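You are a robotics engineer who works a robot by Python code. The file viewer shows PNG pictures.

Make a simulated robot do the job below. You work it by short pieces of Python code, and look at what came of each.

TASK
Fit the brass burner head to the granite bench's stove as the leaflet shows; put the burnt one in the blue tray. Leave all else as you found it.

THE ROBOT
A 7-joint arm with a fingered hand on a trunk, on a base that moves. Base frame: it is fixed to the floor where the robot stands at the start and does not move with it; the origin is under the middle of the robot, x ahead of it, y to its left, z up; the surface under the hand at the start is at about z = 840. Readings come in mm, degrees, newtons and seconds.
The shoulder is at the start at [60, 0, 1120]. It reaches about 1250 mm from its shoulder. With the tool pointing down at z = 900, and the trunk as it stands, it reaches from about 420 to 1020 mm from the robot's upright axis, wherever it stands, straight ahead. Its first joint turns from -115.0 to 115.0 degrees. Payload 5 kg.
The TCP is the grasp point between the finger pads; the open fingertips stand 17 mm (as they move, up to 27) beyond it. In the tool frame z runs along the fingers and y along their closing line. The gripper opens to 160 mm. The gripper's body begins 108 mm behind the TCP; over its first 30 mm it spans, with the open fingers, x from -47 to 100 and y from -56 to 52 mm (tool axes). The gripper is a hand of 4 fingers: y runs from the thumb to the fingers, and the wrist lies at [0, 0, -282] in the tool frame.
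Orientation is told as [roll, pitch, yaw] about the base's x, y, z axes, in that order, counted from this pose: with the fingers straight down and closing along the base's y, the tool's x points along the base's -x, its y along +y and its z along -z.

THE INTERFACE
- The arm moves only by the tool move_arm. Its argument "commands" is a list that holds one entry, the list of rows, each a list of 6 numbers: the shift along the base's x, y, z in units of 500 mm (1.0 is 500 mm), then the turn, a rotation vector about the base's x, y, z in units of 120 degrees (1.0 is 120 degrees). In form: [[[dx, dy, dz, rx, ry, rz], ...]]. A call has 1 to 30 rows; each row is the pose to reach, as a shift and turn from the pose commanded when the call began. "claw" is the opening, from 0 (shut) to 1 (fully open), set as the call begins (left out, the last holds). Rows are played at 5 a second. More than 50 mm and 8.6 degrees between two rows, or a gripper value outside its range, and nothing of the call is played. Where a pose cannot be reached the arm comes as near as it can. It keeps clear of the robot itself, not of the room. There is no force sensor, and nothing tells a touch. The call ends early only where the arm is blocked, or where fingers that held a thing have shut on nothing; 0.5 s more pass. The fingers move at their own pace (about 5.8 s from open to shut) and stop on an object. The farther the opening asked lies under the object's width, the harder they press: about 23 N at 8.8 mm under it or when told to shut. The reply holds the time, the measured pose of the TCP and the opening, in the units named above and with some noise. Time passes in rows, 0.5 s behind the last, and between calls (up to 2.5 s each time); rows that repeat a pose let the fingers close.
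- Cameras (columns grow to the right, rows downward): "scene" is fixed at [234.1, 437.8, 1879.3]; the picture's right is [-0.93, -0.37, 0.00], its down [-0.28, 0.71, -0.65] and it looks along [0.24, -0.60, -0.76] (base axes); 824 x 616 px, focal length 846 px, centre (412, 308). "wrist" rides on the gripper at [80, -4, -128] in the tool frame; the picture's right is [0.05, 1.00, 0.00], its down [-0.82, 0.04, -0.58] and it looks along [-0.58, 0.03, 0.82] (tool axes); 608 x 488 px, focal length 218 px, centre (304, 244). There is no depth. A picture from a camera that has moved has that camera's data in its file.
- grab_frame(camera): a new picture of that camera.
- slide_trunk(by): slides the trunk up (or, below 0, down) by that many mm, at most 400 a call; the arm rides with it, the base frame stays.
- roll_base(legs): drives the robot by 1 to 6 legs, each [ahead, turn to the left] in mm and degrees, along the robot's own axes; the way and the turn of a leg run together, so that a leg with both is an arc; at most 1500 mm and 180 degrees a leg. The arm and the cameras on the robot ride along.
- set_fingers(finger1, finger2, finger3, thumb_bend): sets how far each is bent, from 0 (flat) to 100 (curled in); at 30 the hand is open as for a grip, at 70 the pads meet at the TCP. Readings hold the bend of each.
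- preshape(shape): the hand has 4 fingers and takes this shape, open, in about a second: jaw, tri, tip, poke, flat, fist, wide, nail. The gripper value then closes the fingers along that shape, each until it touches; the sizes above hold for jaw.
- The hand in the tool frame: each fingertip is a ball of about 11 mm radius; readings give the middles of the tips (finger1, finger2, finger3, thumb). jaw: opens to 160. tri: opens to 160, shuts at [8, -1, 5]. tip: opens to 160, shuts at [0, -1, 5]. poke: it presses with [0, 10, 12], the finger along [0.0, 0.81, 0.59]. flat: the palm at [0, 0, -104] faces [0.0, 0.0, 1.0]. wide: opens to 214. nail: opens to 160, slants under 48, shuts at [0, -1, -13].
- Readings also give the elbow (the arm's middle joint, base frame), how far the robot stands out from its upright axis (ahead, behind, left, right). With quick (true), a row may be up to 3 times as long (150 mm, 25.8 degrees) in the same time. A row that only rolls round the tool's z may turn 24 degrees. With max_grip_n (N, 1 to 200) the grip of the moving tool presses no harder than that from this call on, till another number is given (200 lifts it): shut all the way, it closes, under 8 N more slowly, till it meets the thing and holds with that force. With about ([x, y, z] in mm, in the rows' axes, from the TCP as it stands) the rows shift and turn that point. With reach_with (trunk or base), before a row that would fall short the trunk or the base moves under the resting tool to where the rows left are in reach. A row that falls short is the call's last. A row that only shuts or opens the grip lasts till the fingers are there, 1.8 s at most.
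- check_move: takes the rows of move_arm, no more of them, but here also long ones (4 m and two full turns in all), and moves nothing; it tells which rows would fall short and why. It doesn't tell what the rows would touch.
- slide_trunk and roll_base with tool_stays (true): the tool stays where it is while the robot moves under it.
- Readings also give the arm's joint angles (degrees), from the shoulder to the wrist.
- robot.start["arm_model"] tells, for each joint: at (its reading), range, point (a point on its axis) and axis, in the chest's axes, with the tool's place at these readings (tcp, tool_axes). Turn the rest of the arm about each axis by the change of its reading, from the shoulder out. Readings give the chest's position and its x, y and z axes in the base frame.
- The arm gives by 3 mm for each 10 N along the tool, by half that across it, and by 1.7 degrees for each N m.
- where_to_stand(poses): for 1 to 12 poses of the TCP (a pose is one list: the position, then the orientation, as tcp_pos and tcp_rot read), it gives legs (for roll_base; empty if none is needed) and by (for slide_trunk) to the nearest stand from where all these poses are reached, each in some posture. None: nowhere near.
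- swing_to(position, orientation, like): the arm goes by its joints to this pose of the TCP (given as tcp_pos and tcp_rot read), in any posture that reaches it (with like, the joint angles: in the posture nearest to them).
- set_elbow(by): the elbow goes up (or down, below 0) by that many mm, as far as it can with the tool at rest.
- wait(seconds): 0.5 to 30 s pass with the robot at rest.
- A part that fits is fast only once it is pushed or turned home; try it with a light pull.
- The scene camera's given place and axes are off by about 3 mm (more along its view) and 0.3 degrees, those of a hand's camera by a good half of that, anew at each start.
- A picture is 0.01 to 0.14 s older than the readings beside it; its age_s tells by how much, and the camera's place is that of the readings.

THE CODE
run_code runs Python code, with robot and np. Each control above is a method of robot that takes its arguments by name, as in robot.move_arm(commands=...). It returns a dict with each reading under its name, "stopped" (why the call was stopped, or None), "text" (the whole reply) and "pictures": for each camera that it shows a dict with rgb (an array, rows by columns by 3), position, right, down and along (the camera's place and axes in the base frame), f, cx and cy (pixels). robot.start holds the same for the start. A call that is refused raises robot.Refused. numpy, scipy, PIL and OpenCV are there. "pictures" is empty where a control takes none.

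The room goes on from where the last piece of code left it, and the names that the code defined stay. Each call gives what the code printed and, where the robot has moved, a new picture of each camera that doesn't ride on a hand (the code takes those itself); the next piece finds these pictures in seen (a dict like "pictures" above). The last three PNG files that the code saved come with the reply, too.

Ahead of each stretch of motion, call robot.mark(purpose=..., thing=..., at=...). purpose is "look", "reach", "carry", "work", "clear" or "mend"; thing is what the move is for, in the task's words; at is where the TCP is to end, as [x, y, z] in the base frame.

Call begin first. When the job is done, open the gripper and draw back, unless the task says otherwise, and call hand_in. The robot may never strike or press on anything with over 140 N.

Request:
begin()

```text
The code runs in /workdir/runs/start0.
time_s: 0.0
tcp_pos: [462.3, -440.0, 990.2]
tcp_rot: [0.0, 0.0, 0.0]
grip_width: 159.9
shape: jaw
bend: [30.0, 30.0, 30.0, 30.0]
fingertips: [[30.0, 89.8, 7.5], [0.6, 90.3, 7.2], [-29.5, 90.6, 7.0], [0.2, -92.7, 3.9]]
joint angles: [71.1, 25.7, 29.1, 111.1, -16.6, 47.4, -123.0]
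elbow: [160.9, -229.4, 1552.7]
trunk travel left (down, up): [-475.0, 515.0]
robot x, y, heading: [-1.9, -0.9, -0.3]
stands out: [531.0, 310.0, 350.0, 548.0]
chest position: [-1.2, 0.1, 1119.5]
chest axes: [[1.0, 0.0, 0.0], [0.0, 1.0, 0.0001], [0.0, -0.0001, 1.0]]
at 0 s; pictures: scene
```

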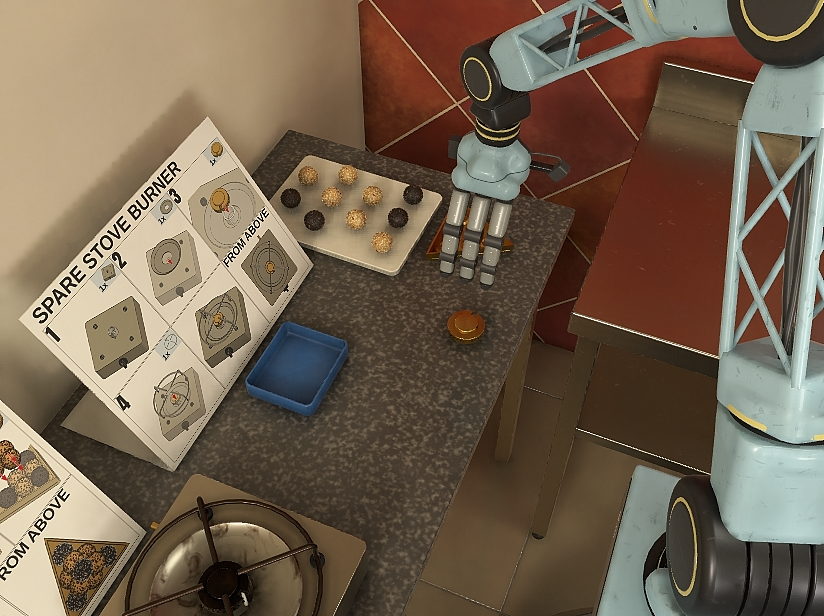

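```python
from PIL import Image
import cv2, json
print({k:v for k,v in robot.start.items() if k not in ('pictures','text')})
s=robot.grab_frame(camera='scene'); w=robot.grab_frame(camera='wrist')
S=s['pictures']['scene']; W=w['pictures']['wrist']
print({k:v for k,v in S.items() if k!='rgb'});print({k:v for k,v in W.items() if k!='rgb'})
def crop(P,box,sc,name):
    im=Image.fromarray(P['rgb'] if isinstance(P,dict) else P).crop(box); im=im.resize((int(im.width*sc),int(im.height*sc)),Image.LANCZOS); im.save(name)
crop(S,(10,110,320,480),4,'a.png')
crop(S,(90,460,380,616),4,'b.png')
crop(W,(0,0,608,488),2,'c.png')
```

```text
{'stopped': None, 'time_s': 0.0, 'tcp_pos': [462.3, -440.0, 990.2], 'tcp_rot': [0.0, 0.0, 0.0], 'grip_width': 159.9, 'shape': 'jaw', 'bend': [30.0, 30.0, 30.0, 30.0], 'fingertips': [[30.0, 89.8, 7.5], [0.6, 90.3, 7.2], [-29.5, 90.6, 7.0], [0.2, -92.7, 3.9]], 'joint angles': [71.1, 25.7, 29.1, 111.1, -16.6, 47.4, -123.0], 'elbow': [160.9, -229.4, 1552.7], 'trunk travel left (down, up)': [-475.0, 515.0], 'robot x, y, heading': [-1.9, -0.9, -0.3], 'stands out': [531.0, 310.0, 350.0, 548.0], 'chest position': [-1.2, 0.1, 1119.5], 'chest axes': [[1.0, 0.0, 0.0], [0.0, 1.0, 0.0001], [0.0, -0.0001, 1.0]], 'arm_model': {'at': [71.06, 25.66, 29.09, 111.06, -16.58, 47.37, -123.01], 'range': [[-112.0, 112.0], [-18.0, 155.0], [-147.0, 147.0], [2.0, 147.0], [-164.0, 164.0], [-115.0, 115.0], [-172.0, 172.0]], 'point': [[60.0, 0.1, -99.9], [59.9, 0.1, 0.1], [81.0, -61.2, 135.1], [161.0, -229.6, 433.7], [268.8, -314.4, 364.4], [462.2, -440.0, 152.3], [462.3, -440.0, 82.3]], 'axis': [[0.0, -0.0001, -1.0], [0.9459, 0.3246, 0.0], [0.1405, -0.4095, 0.9014], [0.6843, 0.6982, 0.2105], [0.6173, -0.4009, -0.6769], [0.545, 0.8384, 0.0005], [0.0006, 0.0002, -1.0]], 'slides': [False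, False, False, False, False, False, False], 'tcp': [462.4, -439.9, -129.5], 'tool_axes': [[-1.0, 0.0003, -0.0006], [0.0003, 1.0, 0.0002], [0.0006, 0.0002, -1.0]]}}
{'position': array([ 234.1,  437.8, 1879.3]), 'right': array([-0.9285, -0.3713,  0.    ]), 'down': array([-0.2835,  0.7089, -0.6458]), 'along': array([ 0.2398, -0.5997, -0.7635]), 'f': 846.2, 'cx': 412.0, 'cy': 308.0, 'age_s': 0.121}
{'position': array([ 382.2, -445.6, 1119.4]), 'right': array([-5.080e-02,  9.987e-01,  6.000e-04]), 'down': array([0.8148, 0.0411, 0.5782]), 'along': array([ 0.5774,  0.0299, -0.8159]), 'f': 218.3, 'cx': 304.0, 'cy': 244.0, 'age_s': 0.095}
at 0 s; pictures: a.png, b.png, c.png
```

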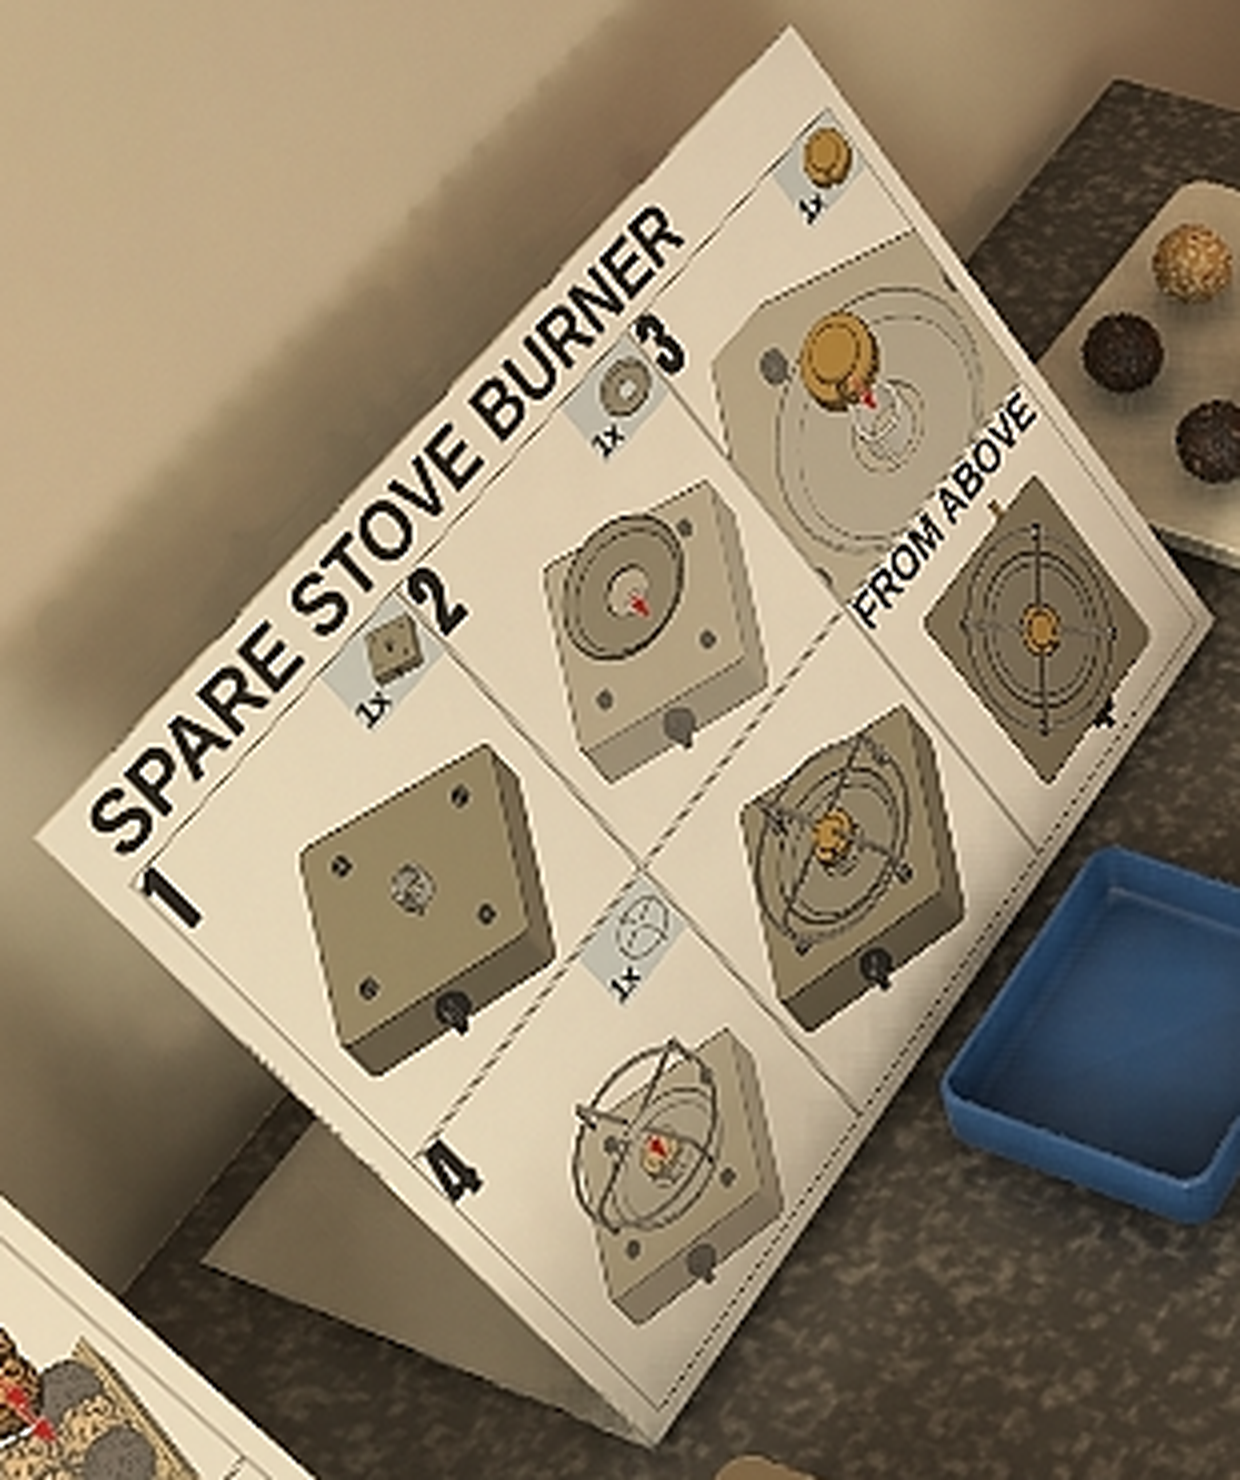

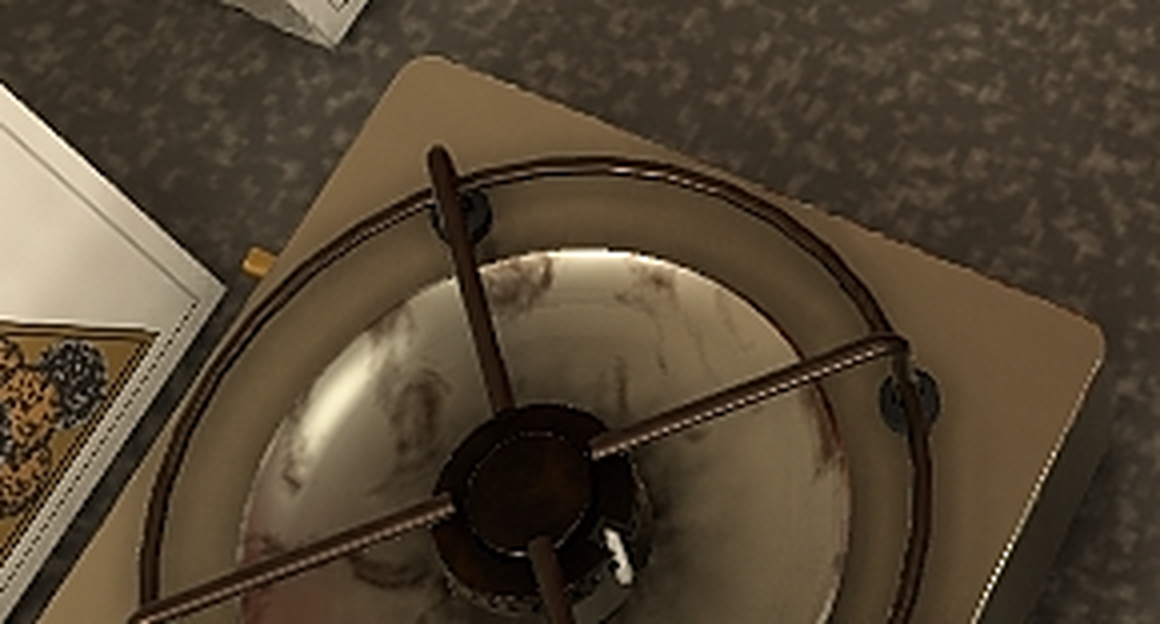

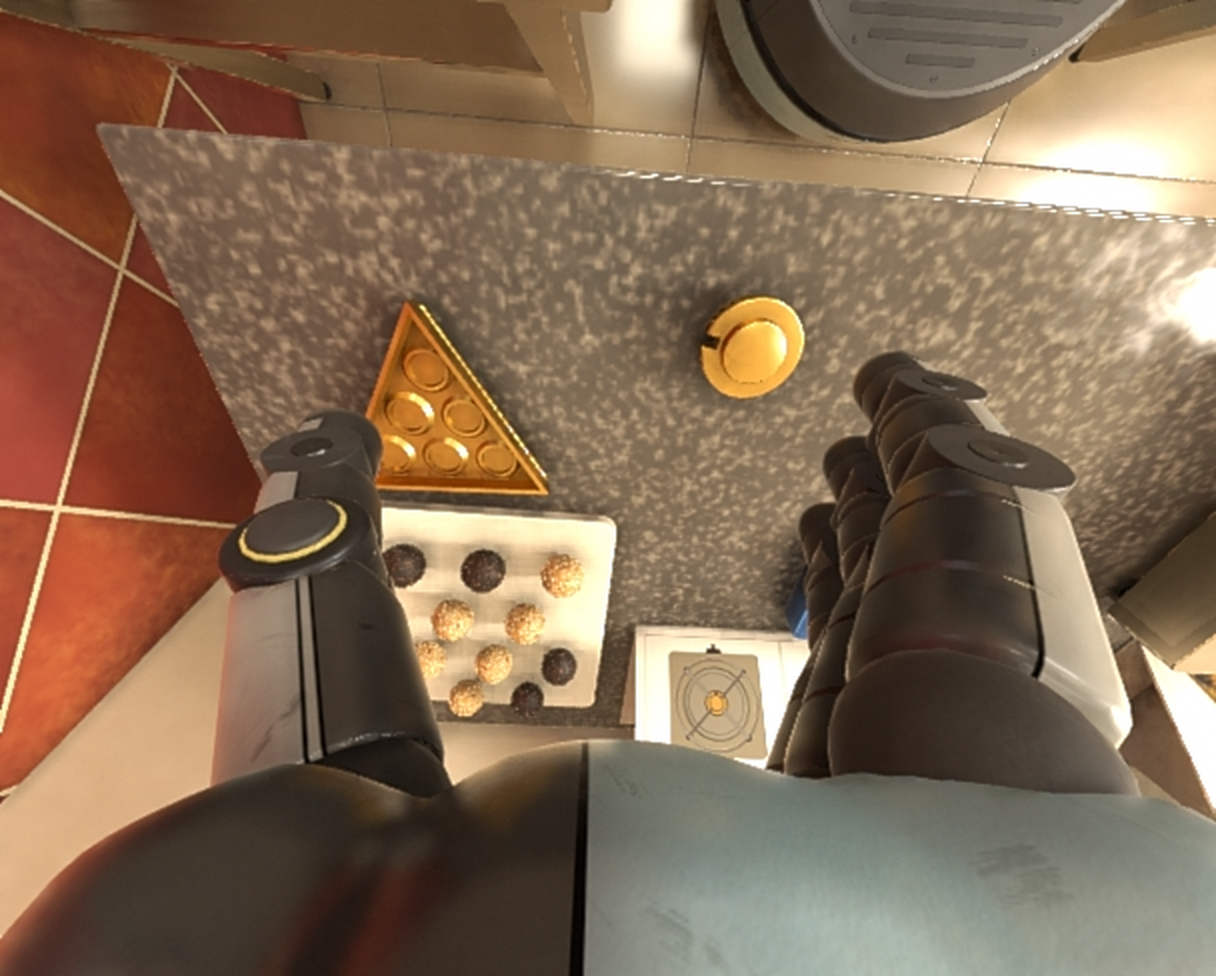

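```python
def avg(cam,n=10):
    L=[robot.grab_frame(camera=cam)['pictures'][cam] for i in range(n)]
    P=dict(L[-1]); P['rgb']=np.clip(np.mean([l['rgb'].astype(float) for l in L],0),0,255).astype(np.uint8)
    P['fl']=np.mean([l['rgb'].astype(float) for l in L],0)
    for k in ('position','right','down','along'): P[k]=np.mean([l[k] for l in L],0)
    return P
S0=avg('scene',16); W0=avg('wrist',16)
src=np.float32([[10+35/4,110+837/4],[10+791/4,110+25/4],[10+1215/4,110+622/4],[10+655/4,110+1447/4]])
dst=np.float32([[0,0],[1600,0],[1600,1130],[0,1130]])
H=cv2.getPerspectiveTransform(src-0.5,dst)
Image.fromarray(cv2.warpPerspective(S0['rgb'],H,(1600,1130),flags=cv2.INTER_LANCZOS4)).save('a.png')
def cropg(P,box,sc,name,g=1.0):
    a=P['fl'] if 'fl' in P else P['rgb'].astype(float)
    a=(255*(a/255)**g).clip(0,255).astype(np.uint8)
    im=Image.fromarray(a).crop(box); im=im.resize((int(im.width*sc),int(im.height*sc)),Image.BICUBIC)
    if name: im.save(name)
    return im
cropg(S0,(180,545,280,616),12,'b.png',0.55)
a=cropg(S0,(435,297,497,359),12,None,0.8); b=cropg(W0,(345,142,407,204),12,None)
c=Image.new('RGB',(a.width*2,a.height)); c.paste(a,(0,0)); c.paste(b,(a.width,0)); c.save('c.png')
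print(robot.grab_frame(camera='wrist')['text'])
```

```text
taken
at 0 s; pictures: a.png, b.png, c.png
```

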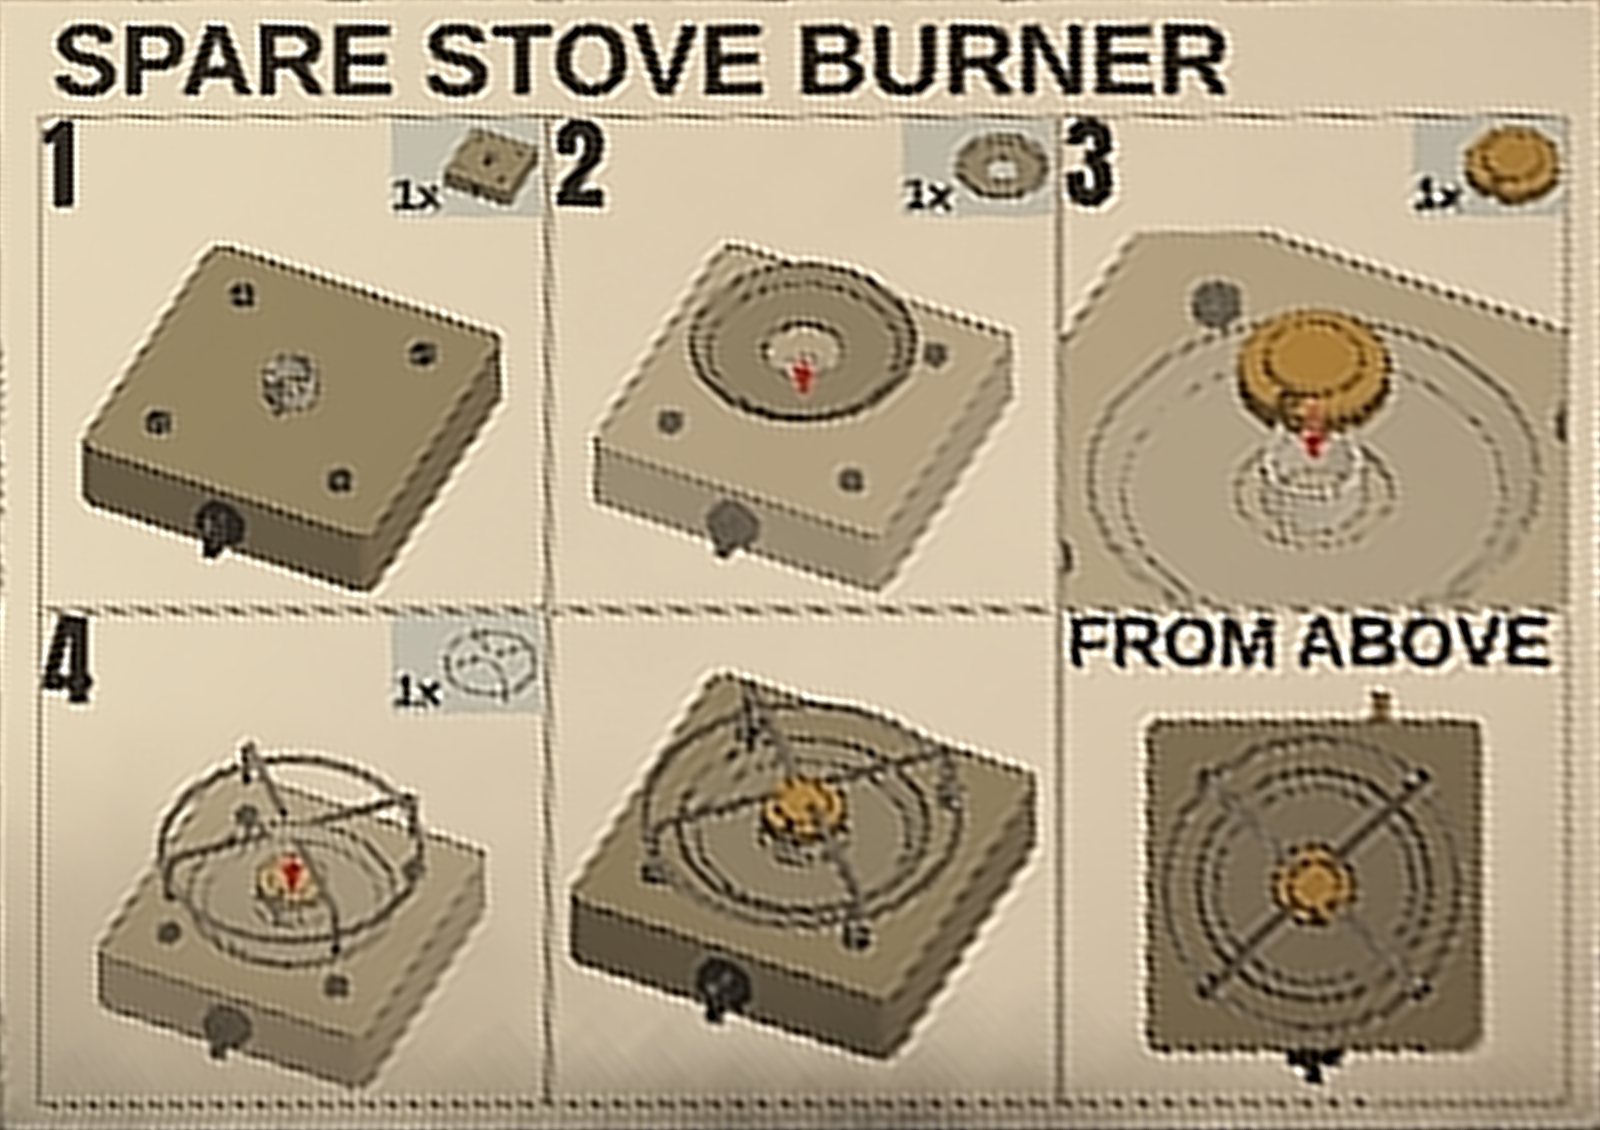

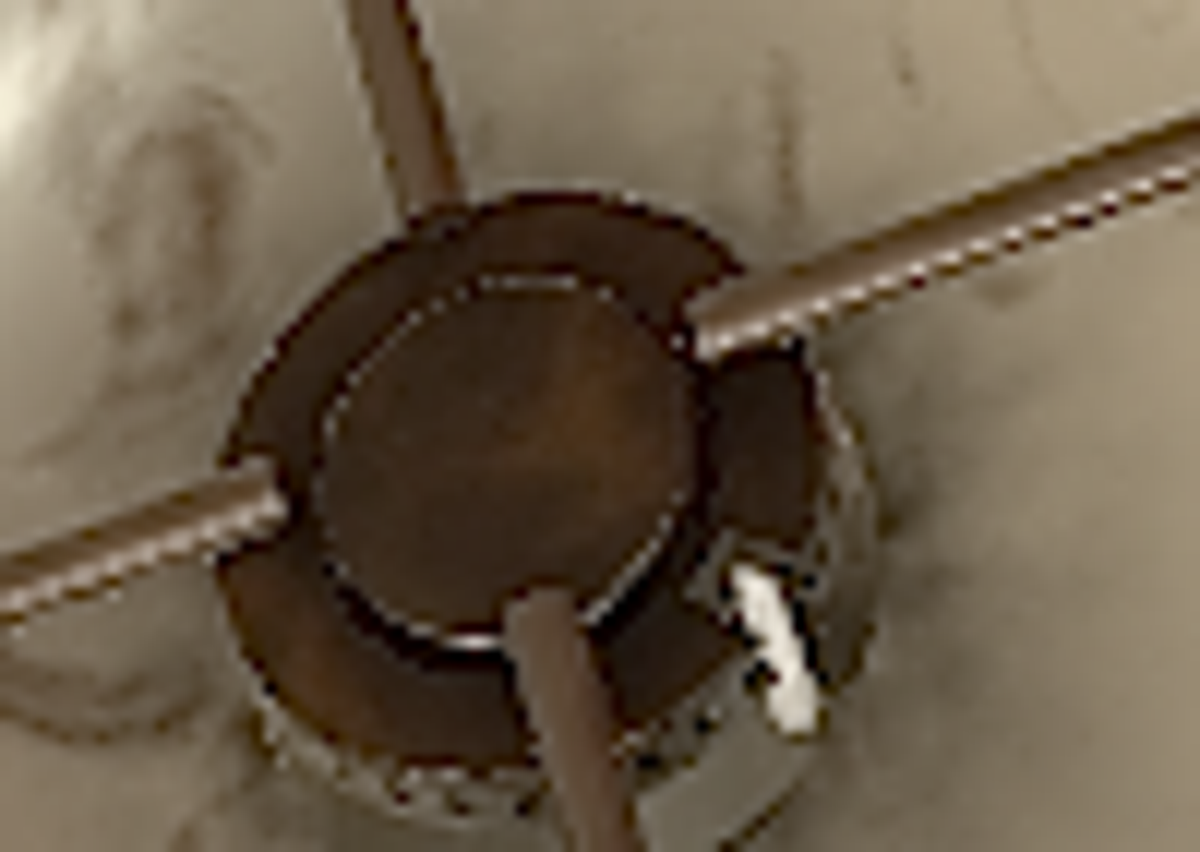

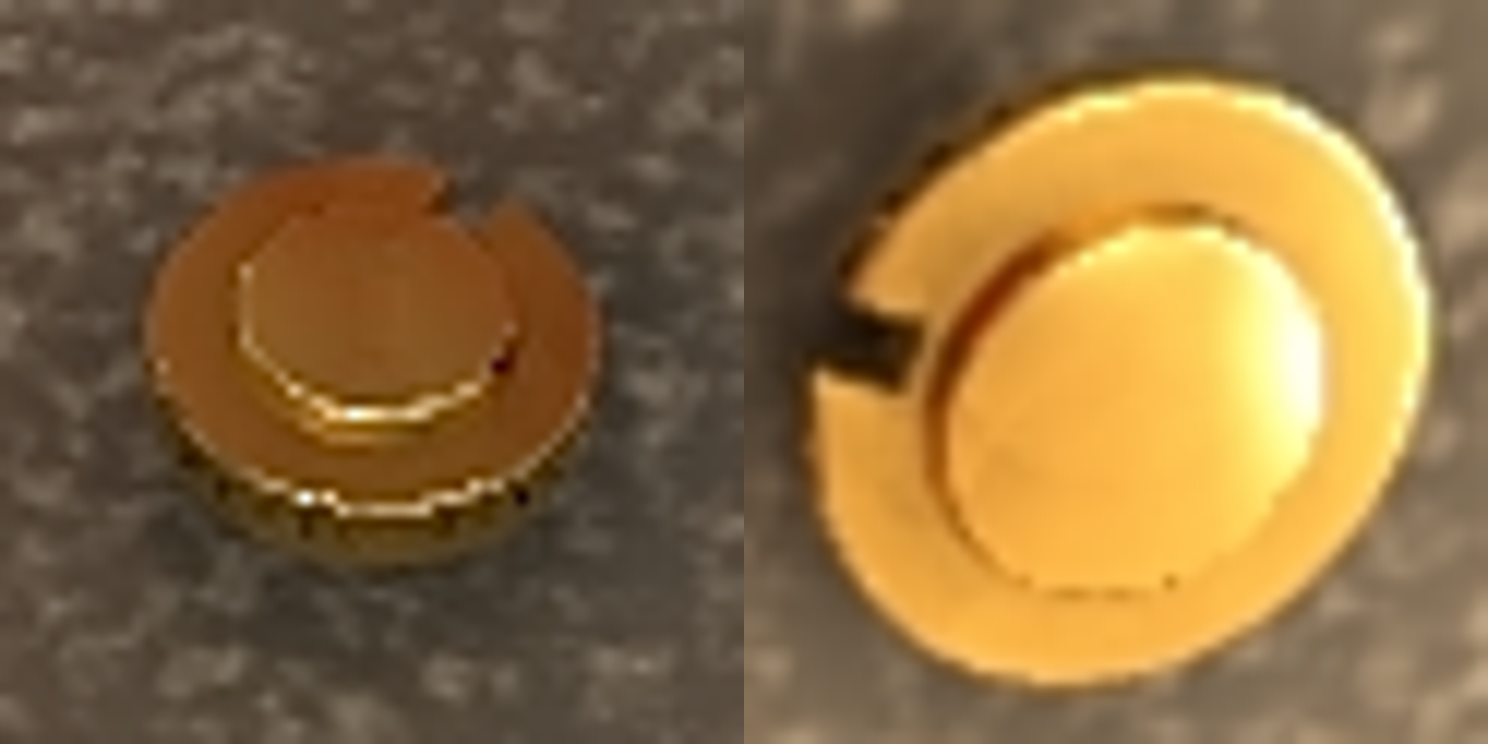

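```python
np.set_printoptions(precision=1,suppress=True)
def ray(P,u,v):
    d=P['along']+P['right']*(u-P['cx'])/P['f']+P['down']*(v-P['cy'])/P['f']; return d/np.linalg.norm(d)
def onz(P,u,v,z):
    d=ray(P,u,v); return P['position']+d*(z-P['position'][2])/d[2]
def proj(P,X):
    X=np.asarray(X,float)-P['position']; z=X@P['along']
    return np.stack([P['cx']+P['f']*(X@P['right'])/z,P['cy']+P['f']*(X@P['down'])/z],-1)
def tri(obs):
    A=np.zeros((3,3));b=np.zeros(3)
    for P,u,v in obs:
        d=ray(P,u,v);M=np.eye(3)-np.outer(d,d);A+=M;b+=M@P['position']
    X=np.linalg.solve(A,b); return X,[proj(P,X)-[u,v] for P,u,v in obs]
# notch corners of brass head
print(tri([(S0,435+448/12,297+175/12),(W0,345+(815-744)/12,142+372/12)]))
print(tri([(S0,435+508/12,297+200/12),(W0,345+(848-744)/12,142+295/12)]))
print('cap',tri([(S0,435+378/12,297+310/12),(W0,345+(1138-744)/12,142+415/12)]))
print('bench corner',tri([(S0,574,208),(W0,49,62)]))
print('leaflet corner',tri([(S0,10+1215/4,110+622/4),(W0,318,313)]))
def ortho(P,x0,x1,y0,y1,z,sc,name=None,g=1.0,grid=50):
    # picture: up = +x, left=+y
    xs=x1-(np.arange(int((x1-x0)*sc))+.5)/sc; ys=y1-(np.arange(int((y1-y0)*sc))+.5)/sc
    X,Y=np.meshgrid(xs,ys,indexing='ij'); uv=proj(P,np.stack([X,Y,np.full_like(X,z)],-1))-0.5
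    a=P['fl'] if 'fl' in P else P['rgb'].astype(float)
    a=(255*(a/255)**g).astype(np.float32)
    im=cv2.remap(a,uv[...,0].astype(np.float32),uv[...,1].astype(np.float32),cv2.INTER_CUBIC).clip(0,255).astype(np.uint8)
    if grid:
        ov=im.copy()
        for x in range(int(np.ceil(x0/grid))*grid,int(x1)+1,grid):
            r=int((x1-x)*sc); cv2.line(ov,(0,r),(im.shape[1],r),(0,255,255),1)
        for y in range(int(np.ceil(y0/grid))*grid,int(y1)+1,grid):
            c=int((y1-y)*sc); cv2.line(ov,(c,0),(c,im.shape[0]),(0,255,255),1)
        im=cv2.addWeighted(im,.7,ov,.3,0)
        for x in range(int(np.ceil(x0/grid))*grid,int(x1)+1,grid): cv2.putText(im,str(x),(2,int((x1-x)*sc)-2),0,.45,(0,255,0),1)
        for y in range(int(np.ceil(y0/grid))*grid,int(y1)+1,grid): cv2.putText(im,str(y),(int((y1-y)*sc)+2,12),0,.45,(0,255,0),1)
    if name: Image.fromarray(im).save(name)
    return im
ortho(S0,280,950,-750,400,840,1.4,'a.png',0.8)
ortho(W0,280,950,-750,400,840,1.4,'b.png',0.8)
```

```text
(array([ 460.6, -386.9,  864.6]), [array([1. , 0.5]), array([-0.3,  1.6])])
(array([ 452.3, -385.3,  865.5]), [array([0.7, 0.3]), array([-0.2,  1.1])])
cap (array([ 460.5, -357. ,  871.3]), [array([0.7, 0.4]), array([-0.2,  1.1])])
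bench corner (array([ 374.2, -669.1,  871.4]), [array([ 0.1, -0.1]), array([0.2, 0.1])])
leaflet corner (array([ 745.4, -399.5,  844.2]), [array([0.3, 0.6]), array([-0.3,  0.5])])
at 0 s; pictures: a.png, b.png
```

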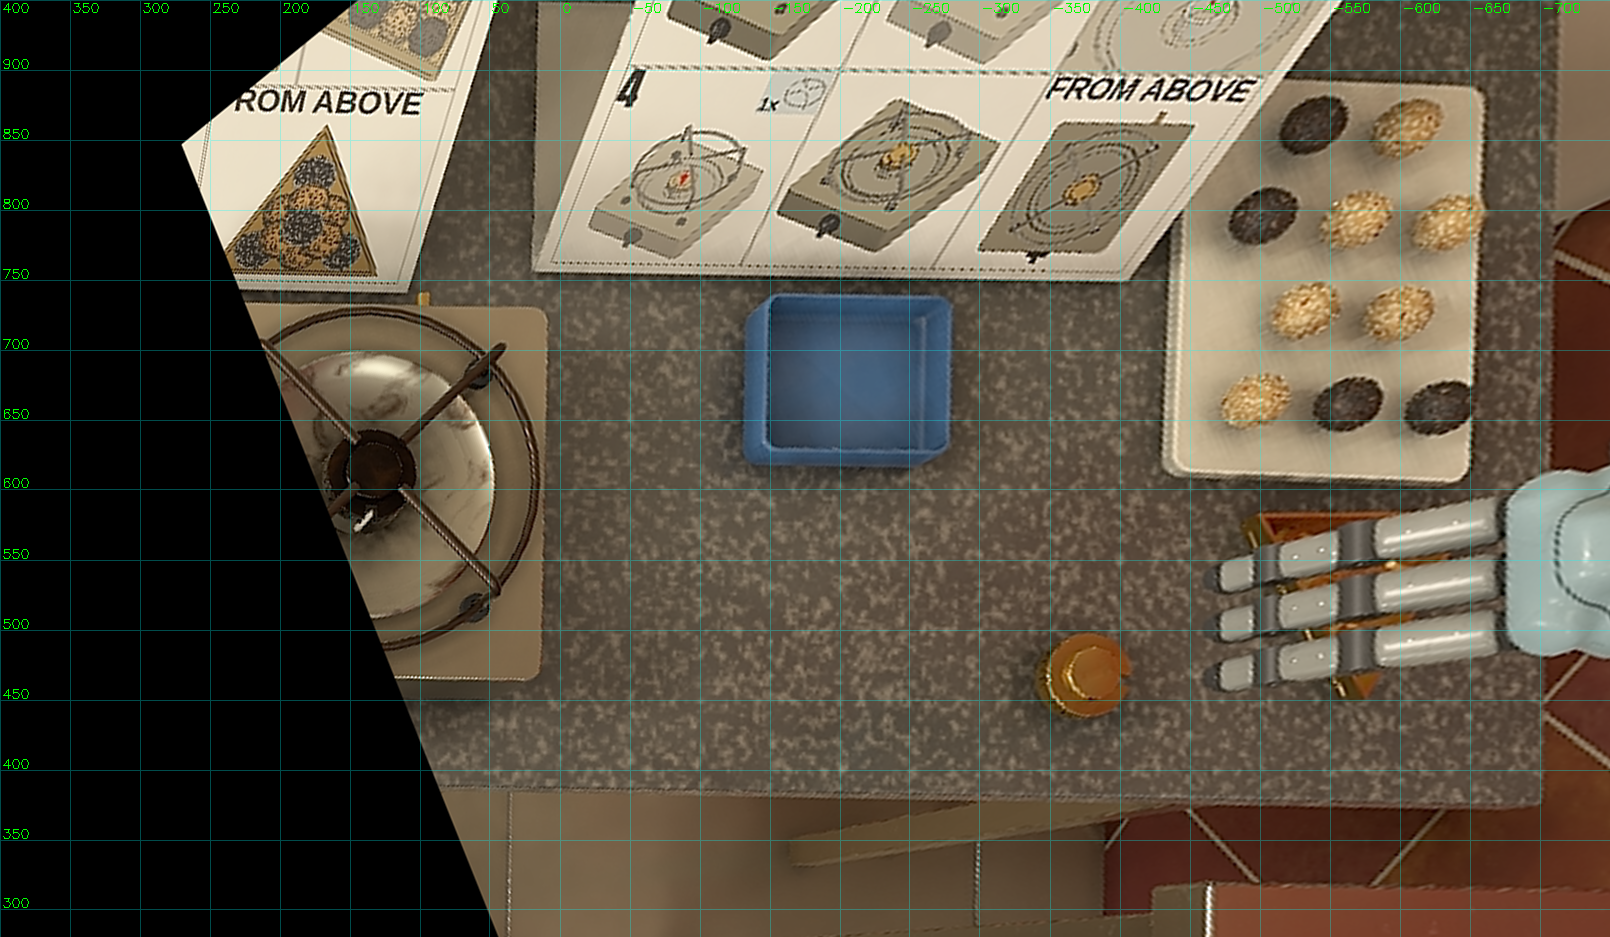

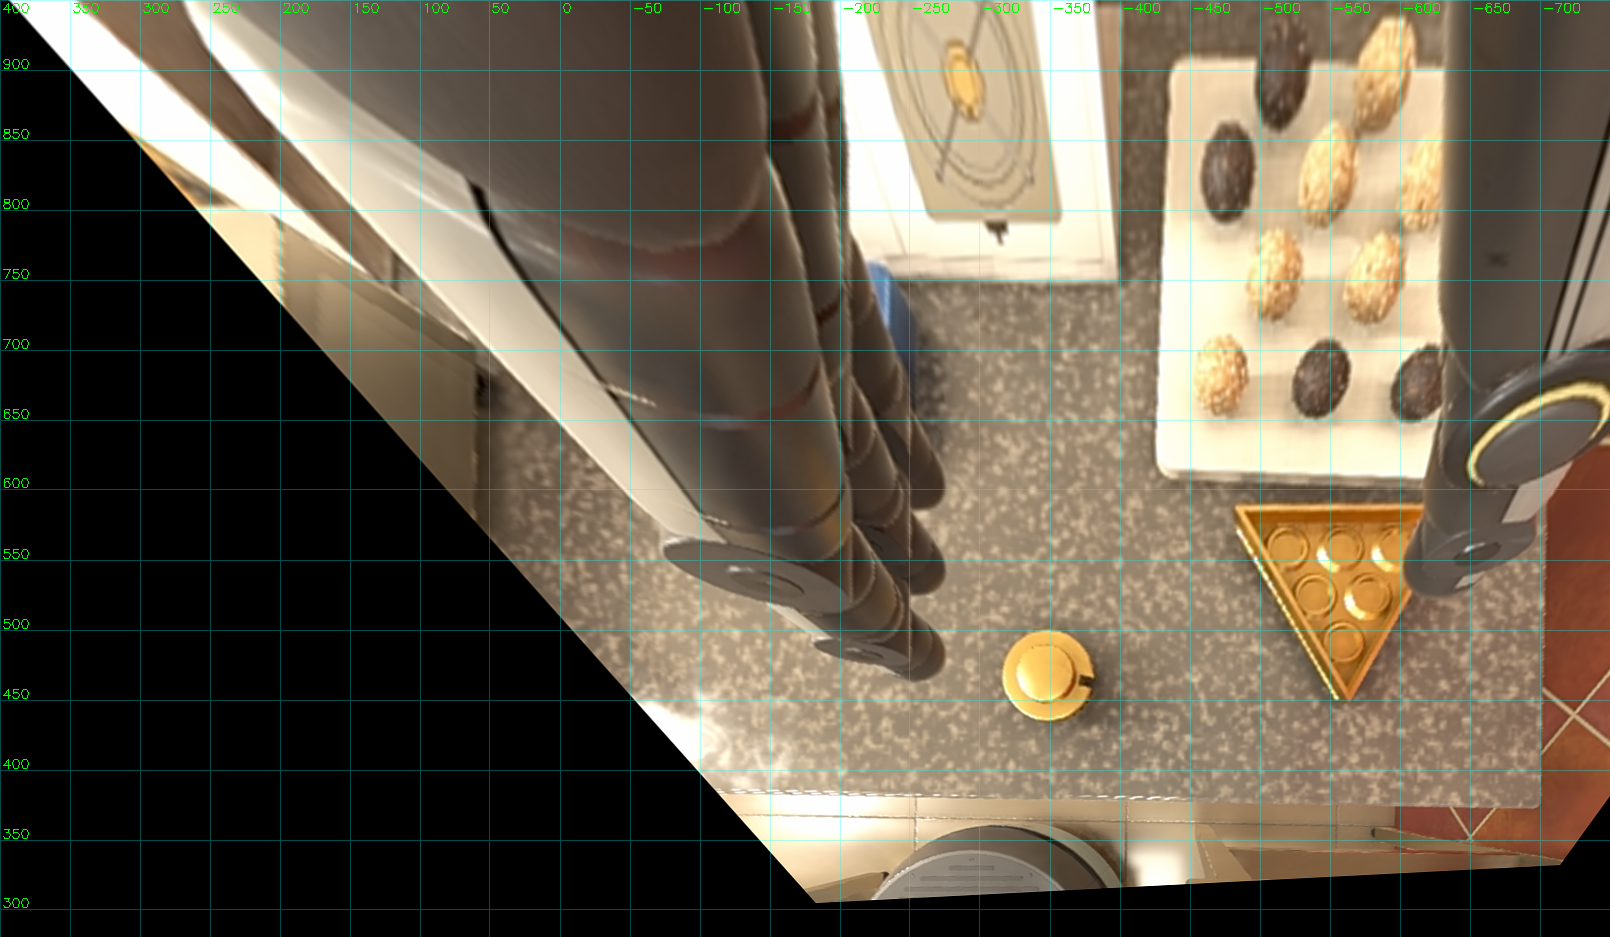

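```python
from scipy.spatial.transform import Rotation as Rot, Slerp
from scipy.interpolate import CubicSpline, PchipInterpolator
R0=np.diag([-1.,1,-1])
def Rw(rpy): return Rot.from_euler('xyz',rpy,degrees=True)
cmd={'p':np.array([462.3,-440.0,990.2]),'r':np.array([0.,0,0])}
def row(p,r):
    return list((np.array(p)-cmd['p'])/500)+list(np.degrees((Rw(r)*Rw(cmd['r']).inv()).as_rotvec())/120)
for seq in ([([617,120,1050],[0,0,-45]),([617,120,960],[0,0,-45]),([546,-176,1000],[0,0,-45]),([546,-176,885],[0,0,-45]),([571,165,950],[0,0,-45]),([670,-195,870],[0,0,0]),([460,-357,865],[0,0,37]),([571,165,950],[0,0,-45])],):
    print(robot.check_move(commands=[[row(p,r) for p,r in seq]])['text'])
# texture offset between the two cameras on the bench
for box in [(395,590,-320,-280),(395,460,-300,-150),(400,590,-470,-400),(385,440,-680,-480),(510,740,-410,-290)]:
    x0,x1,y0,y1=box
    a=cv2.cvtColor(ortho(S0,x0-15,x1+15,y0-15,y1+15,840,3,grid=0),cv2.COLOR_RGB2GRAY).astype(np.float32)
    b=cv2.cvtColor(ortho(W0,x0,x1,y0,y1,840,3,grid=0),cv2.COLOR_RGB2GRAY).astype(np.float32)
    hp=lambda a:cv2.GaussianBlur(a,(0,0),2)-cv2.GaussianBlur(a,(0,0),20)
    m=cv2.matchTemplate(hp(a),hp(b),cv2.TM_CCOEFF_NORMED); _,mx,_,l=cv2.minMaxLoc(m)
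    print(box,round(mx,2),'scene-wrist dx,dy',round(-(l[1]-45)/3,1),round(-(l[0]-45)/3,1))
ortho(S0,420,720,20,290,918,4,'a.png',0.6)
```

```text
every row is in reach
fingertips at the last pose, as now bent (base frame): [[614.0, 250.0, 944.0], [635.0, 229.0, 944.0], [656.0, 207.0, 944.0], [506.0, 100.0, 946.0]]
(395, 590, -320, -280) 0.83 scene-wrist dx,dy 2.3 -1.0
(395, 460, -300, -150) 0.94 scene-wrist dx,dy 2.3 -1.0
(400, 590, -470, -400) 0.82 scene-wrist dx,dy 2.3 -1.0
(385, 440, -680, -480) 0.97 scene-wrist dx,dy 2.7 -1.3
(510, 740, -410, -290) 0.95 scene-wrist dx,dy 2.0 -1.3
at 0 s; pictures: scene, a.png
```

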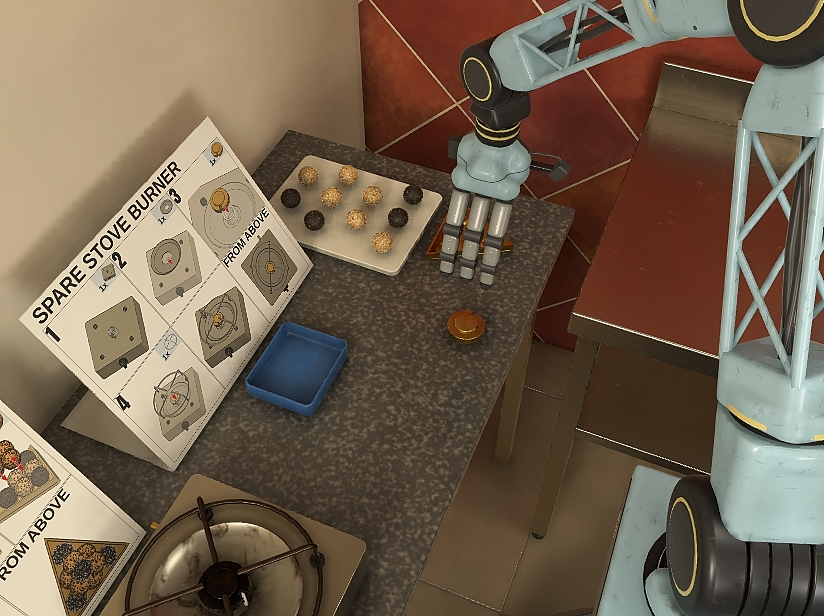

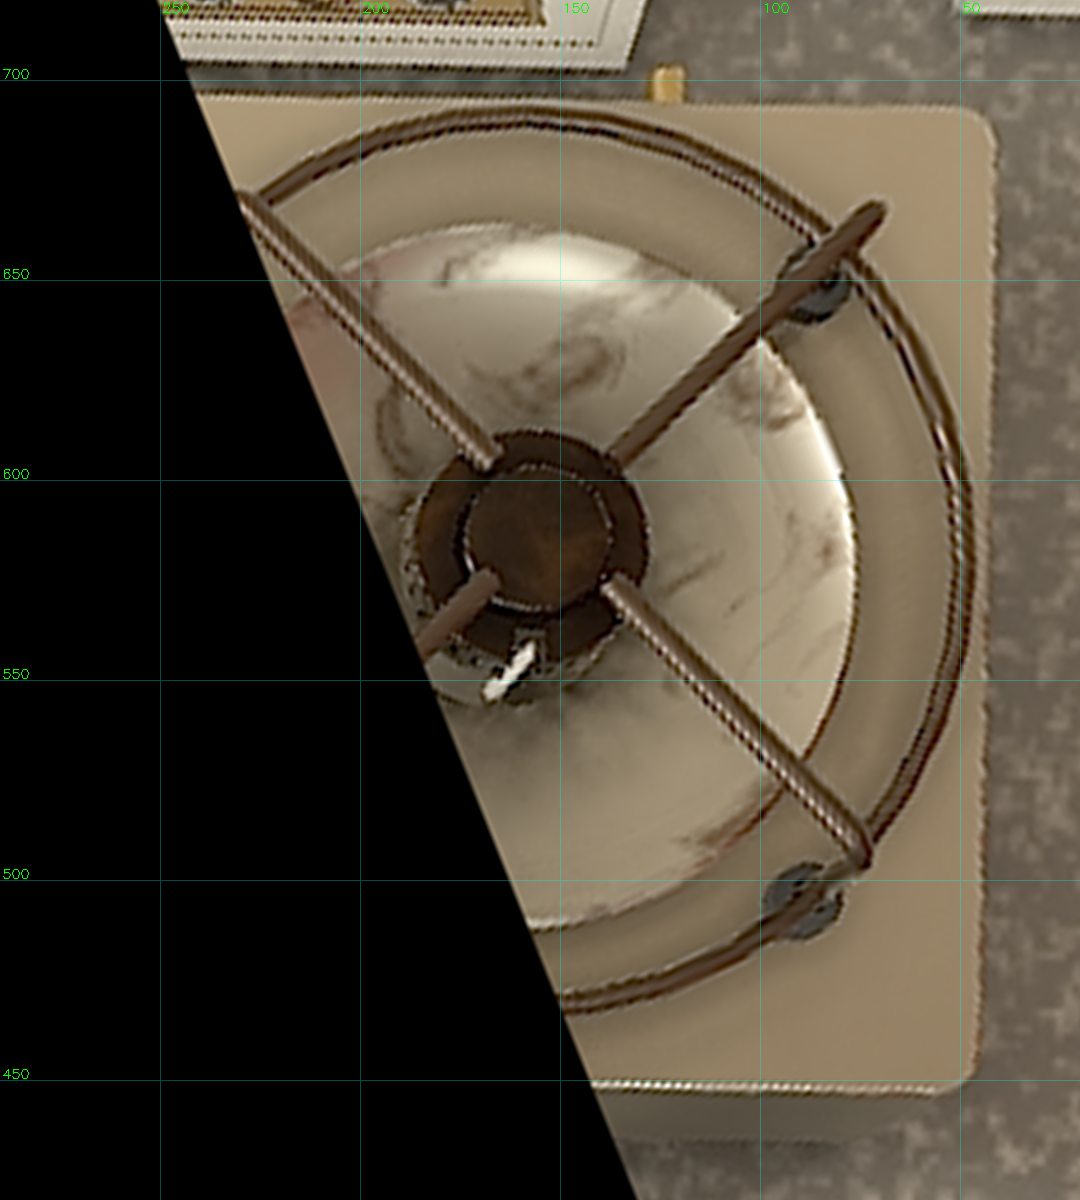

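```python
last={}
def path_rows(wps,v=200.,w=35.,n=None,blend=0):
    """wps: list of (p,rpy). smooth path from the commanded pose"""
    pts=np.array([np.r_[cmd['p'],cmd['r']]]+[np.r_[p,r] for p,r in wps],float)
    seg=np.maximum(np.linalg.norm(np.diff(pts[:,:3],axis=0),axis=1)/v,np.linalg.norm(np.diff(pts[:,3:],axis=0),axis=1)/w)+1e-6
    T=np.r_[0,np.cumsum(seg)]
    f=PchipInterpolator(T,pts,axis=0)
    if n is None: n=max(2,int(np.ceil(T[-1]*5))+2)
    k=min(2,n//2); ws=np.ones(n)
    for i in range(k): ws[i]=min(ws[i],(i+1)/(k+1)); ws[-1-i]=min(ws[-1-i],(i+1)/(k+1))
    t=np.cumsum(ws)/ws.sum()*T[-1]
    return f(t)
def show(r):
    print({k:r.get(k) for k in ('stopped','time_s','tcp_pos','tcp_rot','grip_width','bend','fingertips','joint angles')})
def play(Q,hold=0,**kw):
    global last
    rows=[row(q[:3],q[3:]) for q in Q]+[row(Q[-1][:3],Q[-1][3:])]*hold
    r=robot.move_arm(commands=[[[float(x) for x in a] for a in rows]],**kw)
    last=r
    if r['stopped']:
        print('STOPPED',r['text']); cmd['p']=np.array(r['tcp_pos']); cmd['r']=np.array(r['tcp_rot'])
    else:
        cmd['p']=np.array(Q[-1][:3],float); cmd['r']=np.array(Q[-1][3:],float)
    show(r); return r
def go(wps,v=200.,w=35.,n=None,hold=0,**kw):
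    return play(path_rows(wps,v,w,n),hold,**kw)
robot.mark(purpose='reach',thing='pan support of the stove',at=[617,120,962])
r=go([([520,-200,1050],[0,0,-22]),([598,62,1065],[0,0,-46])],claw=0.3)
print(r['text'])
W1=avg('wrist'); S1=avg('scene'); r1=r
cropg(W1,(0,0,608,488),2.5,'a.png')
```

```text
{'stopped': None, 'time_s': 3.9, 'tcp_pos': [598.9, 63.1, 1064.9], 'tcp_rot': [-0.2, -0.1, -46.0], 'grip_width': 48.9, 'bend': [58.0, 58.0, 58.0, 58.0], 'fingertips': [[30.0, 34.3, 5.5], [-0.2, 34.5, 6.5], [-30.2, 34.1, 6.5], [0.0, -37.4, 3.3]], 'joint angles': [25.1, 15.5, 36.8, 115.3, -11.8, 52.8, -26.0]}
time_s: 3.9
tcp_pos: [598.9, 63.1, 1064.9]
tcp_rot: [-0.2, -0.1, -46.0]
grip_width: 48.9
shape: jaw
bend: [58.0, 58.0, 58.0, 58.0]
fingertips: [[30.0, 34.3, 5.5], [-0.2, 34.5, 6.5], [-30.2, 34.1, 6.5], [0.0, -37.4, 3.3]]
joint angles: [25.1, 15.5, 36.8, 115.3, -11.8, 52.8, -26.0]
elbow: [224.5, -47.2, 1591.7]
joints allow a turn about the tool's z of: [210.0, -190.0]
trunk travel left (down, up): [-475.0, 515.0]
robot x, y, heading: [-1.9, -0.9, -0.3]
stands out: [686.0, 310.0, 350.0, 350.0]
chest position: [-1.1, 0.4, 1119.6]
chest axes: [[1.0, 0.0, -0.0001], [0.0, 1.0, -0.0001], [0.0001, 0.0001, 1.0]]
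at 4 s; pictures: scene, a.png
```

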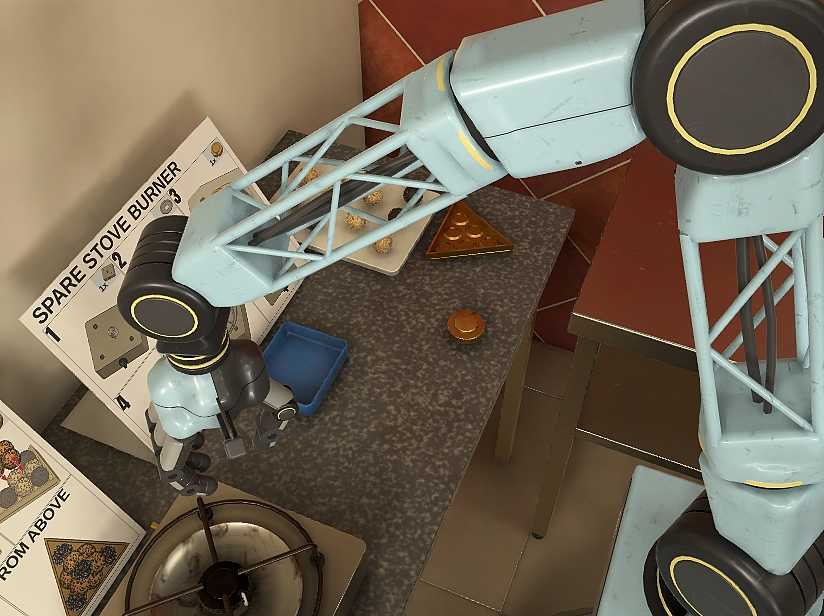

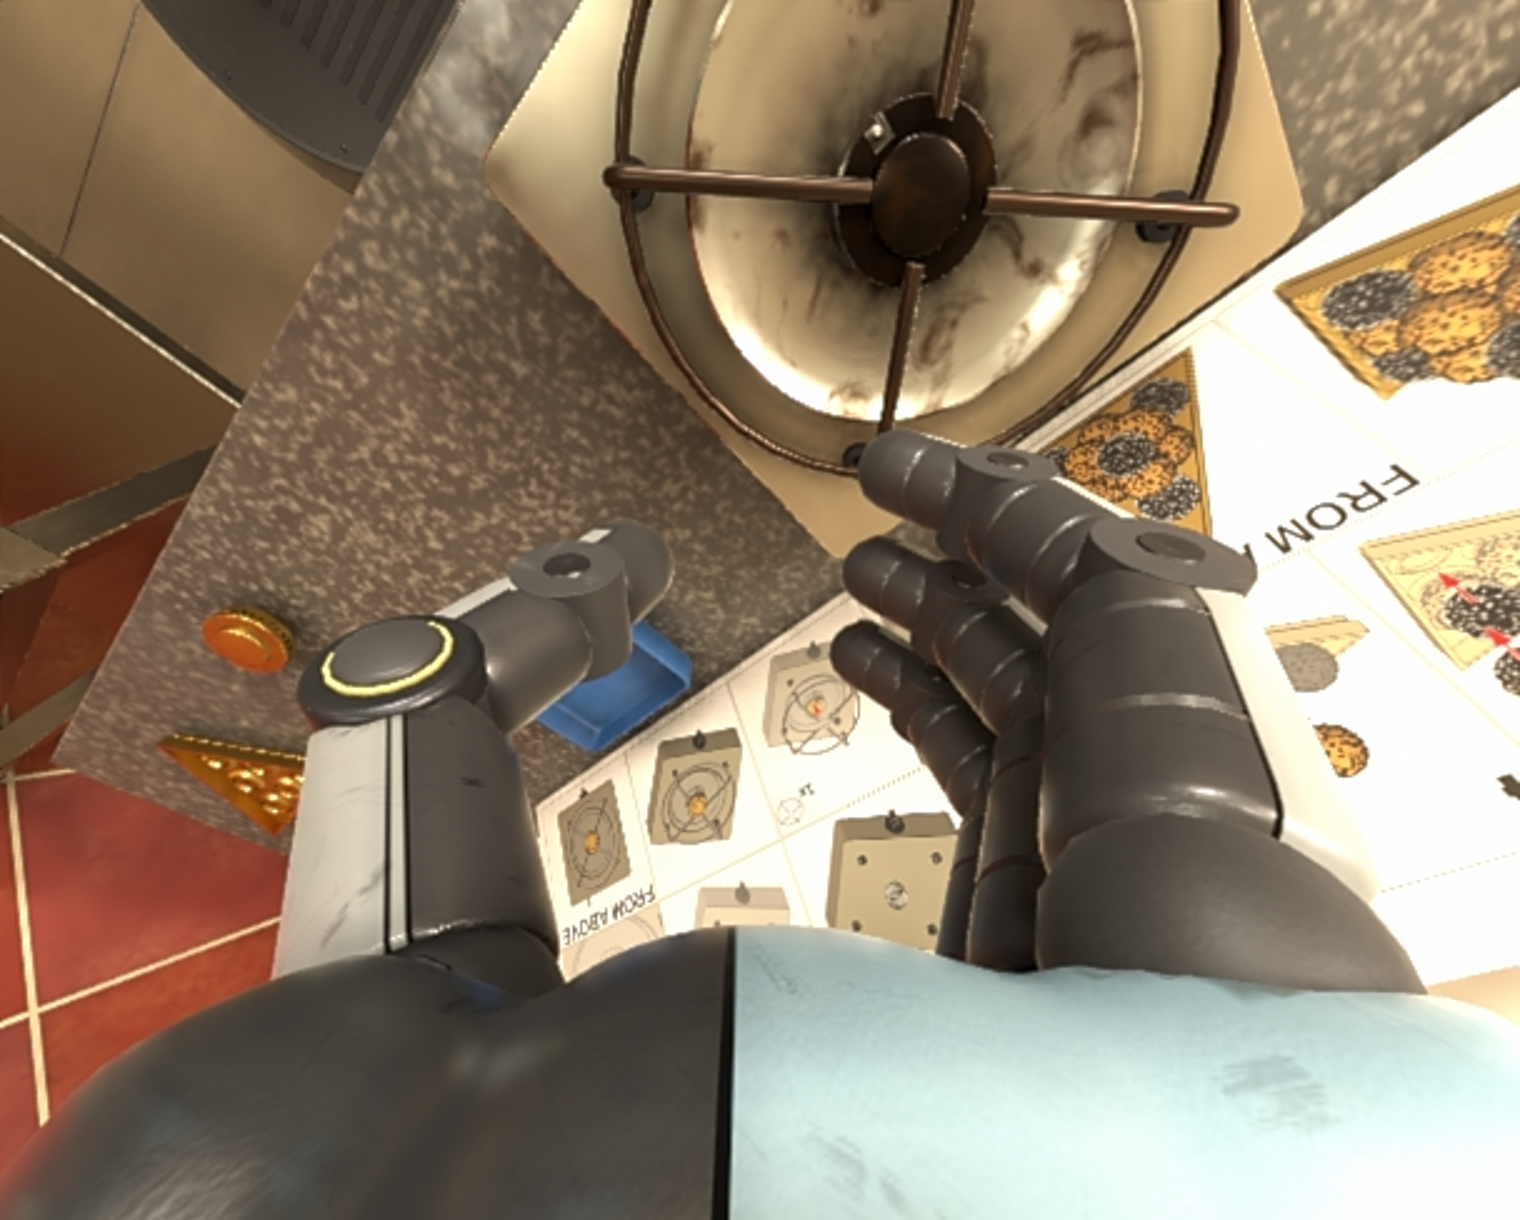

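```python
hp=lambda a:cv2.GaussianBlur(a,(0,0),2)-cv2.GaussianBlur(a,(0,0),20)
def off(A,B,box,z,m=15):
    x0,x1,y0,y1=box
    a=cv2.cvtColor(ortho(A,x0-m,x1+m,y0-m,y1+m,z,3,grid=0),cv2.COLOR_RGB2GRAY).astype(np.float32)
    b=cv2.cvtColor(ortho(B,x0,x1,y0,y1,z,3,grid=0),cv2.COLOR_RGB2GRAY).astype(np.float32)
    M=cv2.matchTemplate(hp(a),hp(b),cv2.TM_CCOEFF_NORMED); _,mx,_,l=cv2.minMaxLoc(M)
    c,r_=l
    try:
        dc=.5*(M[r_,c-1]-M[r_,c+1])/(M[r_,c-1]-2*M[r_,c]+M[r_,c+1]); dr=.5*(M[r_-1,c]-M[r_+1,c])/(M[r_-1,c]-2*M[r_,c]+M[r_+1,c])
    except: dc=dr=0
    return round(mx,2),np.array([-(r_+dr-3*m)/3,-(c+dc-3*m)/3])
for box in [(400,460,-300,-240),(400,460,-220,-160),(400,460,-100,-40),(500,560,-40,20),(600,660,-10,40),(420,480,-30,30)]:
    print(box,'S-W1',off(S0,W1,box,840),'W0-W1',off(W0,W1,box,840))
def s_from_ortho(c,r_): # from the last ortho picture
    return tuple(proj(S0,[720-r_/4,290-c/4,918]))
pts={'tip far-left':((497,465),(985,200)),'tip near-left':((495,575),(944,118)),'tip near-right':((606,580),(872,190)),'tip far-right':((612,468),(914,263)),
'elbow near-right':((862,852),(620,177)),'sock near-right':((802,900),(632,183)),'cap':((538,538),(921,194)),'ign top':((528,650),(876,130)),'corner nr':((968,1082),(485,165))}
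for k,(a,b) in pts.items(): print(k,tri([(S0,)+s_from_ortho(*a),(W1,b[0]/2.5,b[1]/2.5)]))
ortho(W1,420,720,20,290,962,4,'a.png',0.6)
cropg(W1,(325,25,410,125),12,'b.png',0.6)
```

```text
(400, 460, -300, -240) S-W1 (0.96, array([ 1.2, -0.5], dtype=float32)) W0-W1 (0.97, array([-1.3,  0.3], dtype=float32))
(400, 460, -220, -160) S-W1 (0.97, array([ 1.3, -0.5], dtype=float32)) W0-W1 (0.94, array([-1.2,  0.4], dtype=float32))
(400, 460, -100, -40) S-W1 (0.97, array([ 1.3, -0.5], dtype=float32)) W0-W1 (0.18, array([ 9.1, -8.4], dtype=float32))
(500, 560, -40, 20) S-W1 (0.5, array([ 1.2, -1. ], dtype=float32)) W0-W1 (0.57, array([-0.7,  1.2], dtype=float32))
(600, 660, -10, 40) S-W1 (0.47, array([ 8.4, 13. ], dtype=float32)) W0-W1 (0.16, array([-15.,  11.]))
(420, 480, -30, 30) S-W1 (0.63, array([ 1.3, -0.7], dtype=float32)) W0-W1 (0.1, array([ 6.6, -5.6], dtype=float32))
tip far-left (array([587.3, 178. , 961.4]), [array([-0.2, -0.1]), array([-0.2, -0.2])])
tip near-left (array([559.9, 178.9, 963.2]), [array([ 0.3, -0.1]), array([0.3, 0.1])])
tip near-right (array([559.3, 151.7, 961.4]), [array([ 0.4, -0.1]), array([0.4, 0.1])])
tip far-right (array([586.5, 150.3, 960.7]), [array([ 0.1, -0.1]), array([0.1, 0.1])])
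elbow near-right (array([496.7,  90.1, 956.3]), [array([-0.9,  0.7]), array([-1.5,  0.4])])
sock near-right (array([495.1,  89.1, 917.5]), [array([ 0.1, -0.1]), array([ 0.2, -0.1])])
cap (array([572.9, 165.1, 951.6]), [array([ 0.4, -0.1]), array([0.4, 0.2])])
ign top (array([548.3, 165.2, 943.9]), [array([ 0.5, -0.1]), array([0.6, 0.2])])
corner nr (array([450.4,  48.7, 915.5]), [array([-0.9,  1.2]), array([-1.5,  0.9])])
at 4 s; pictures: a.png, b.png
```

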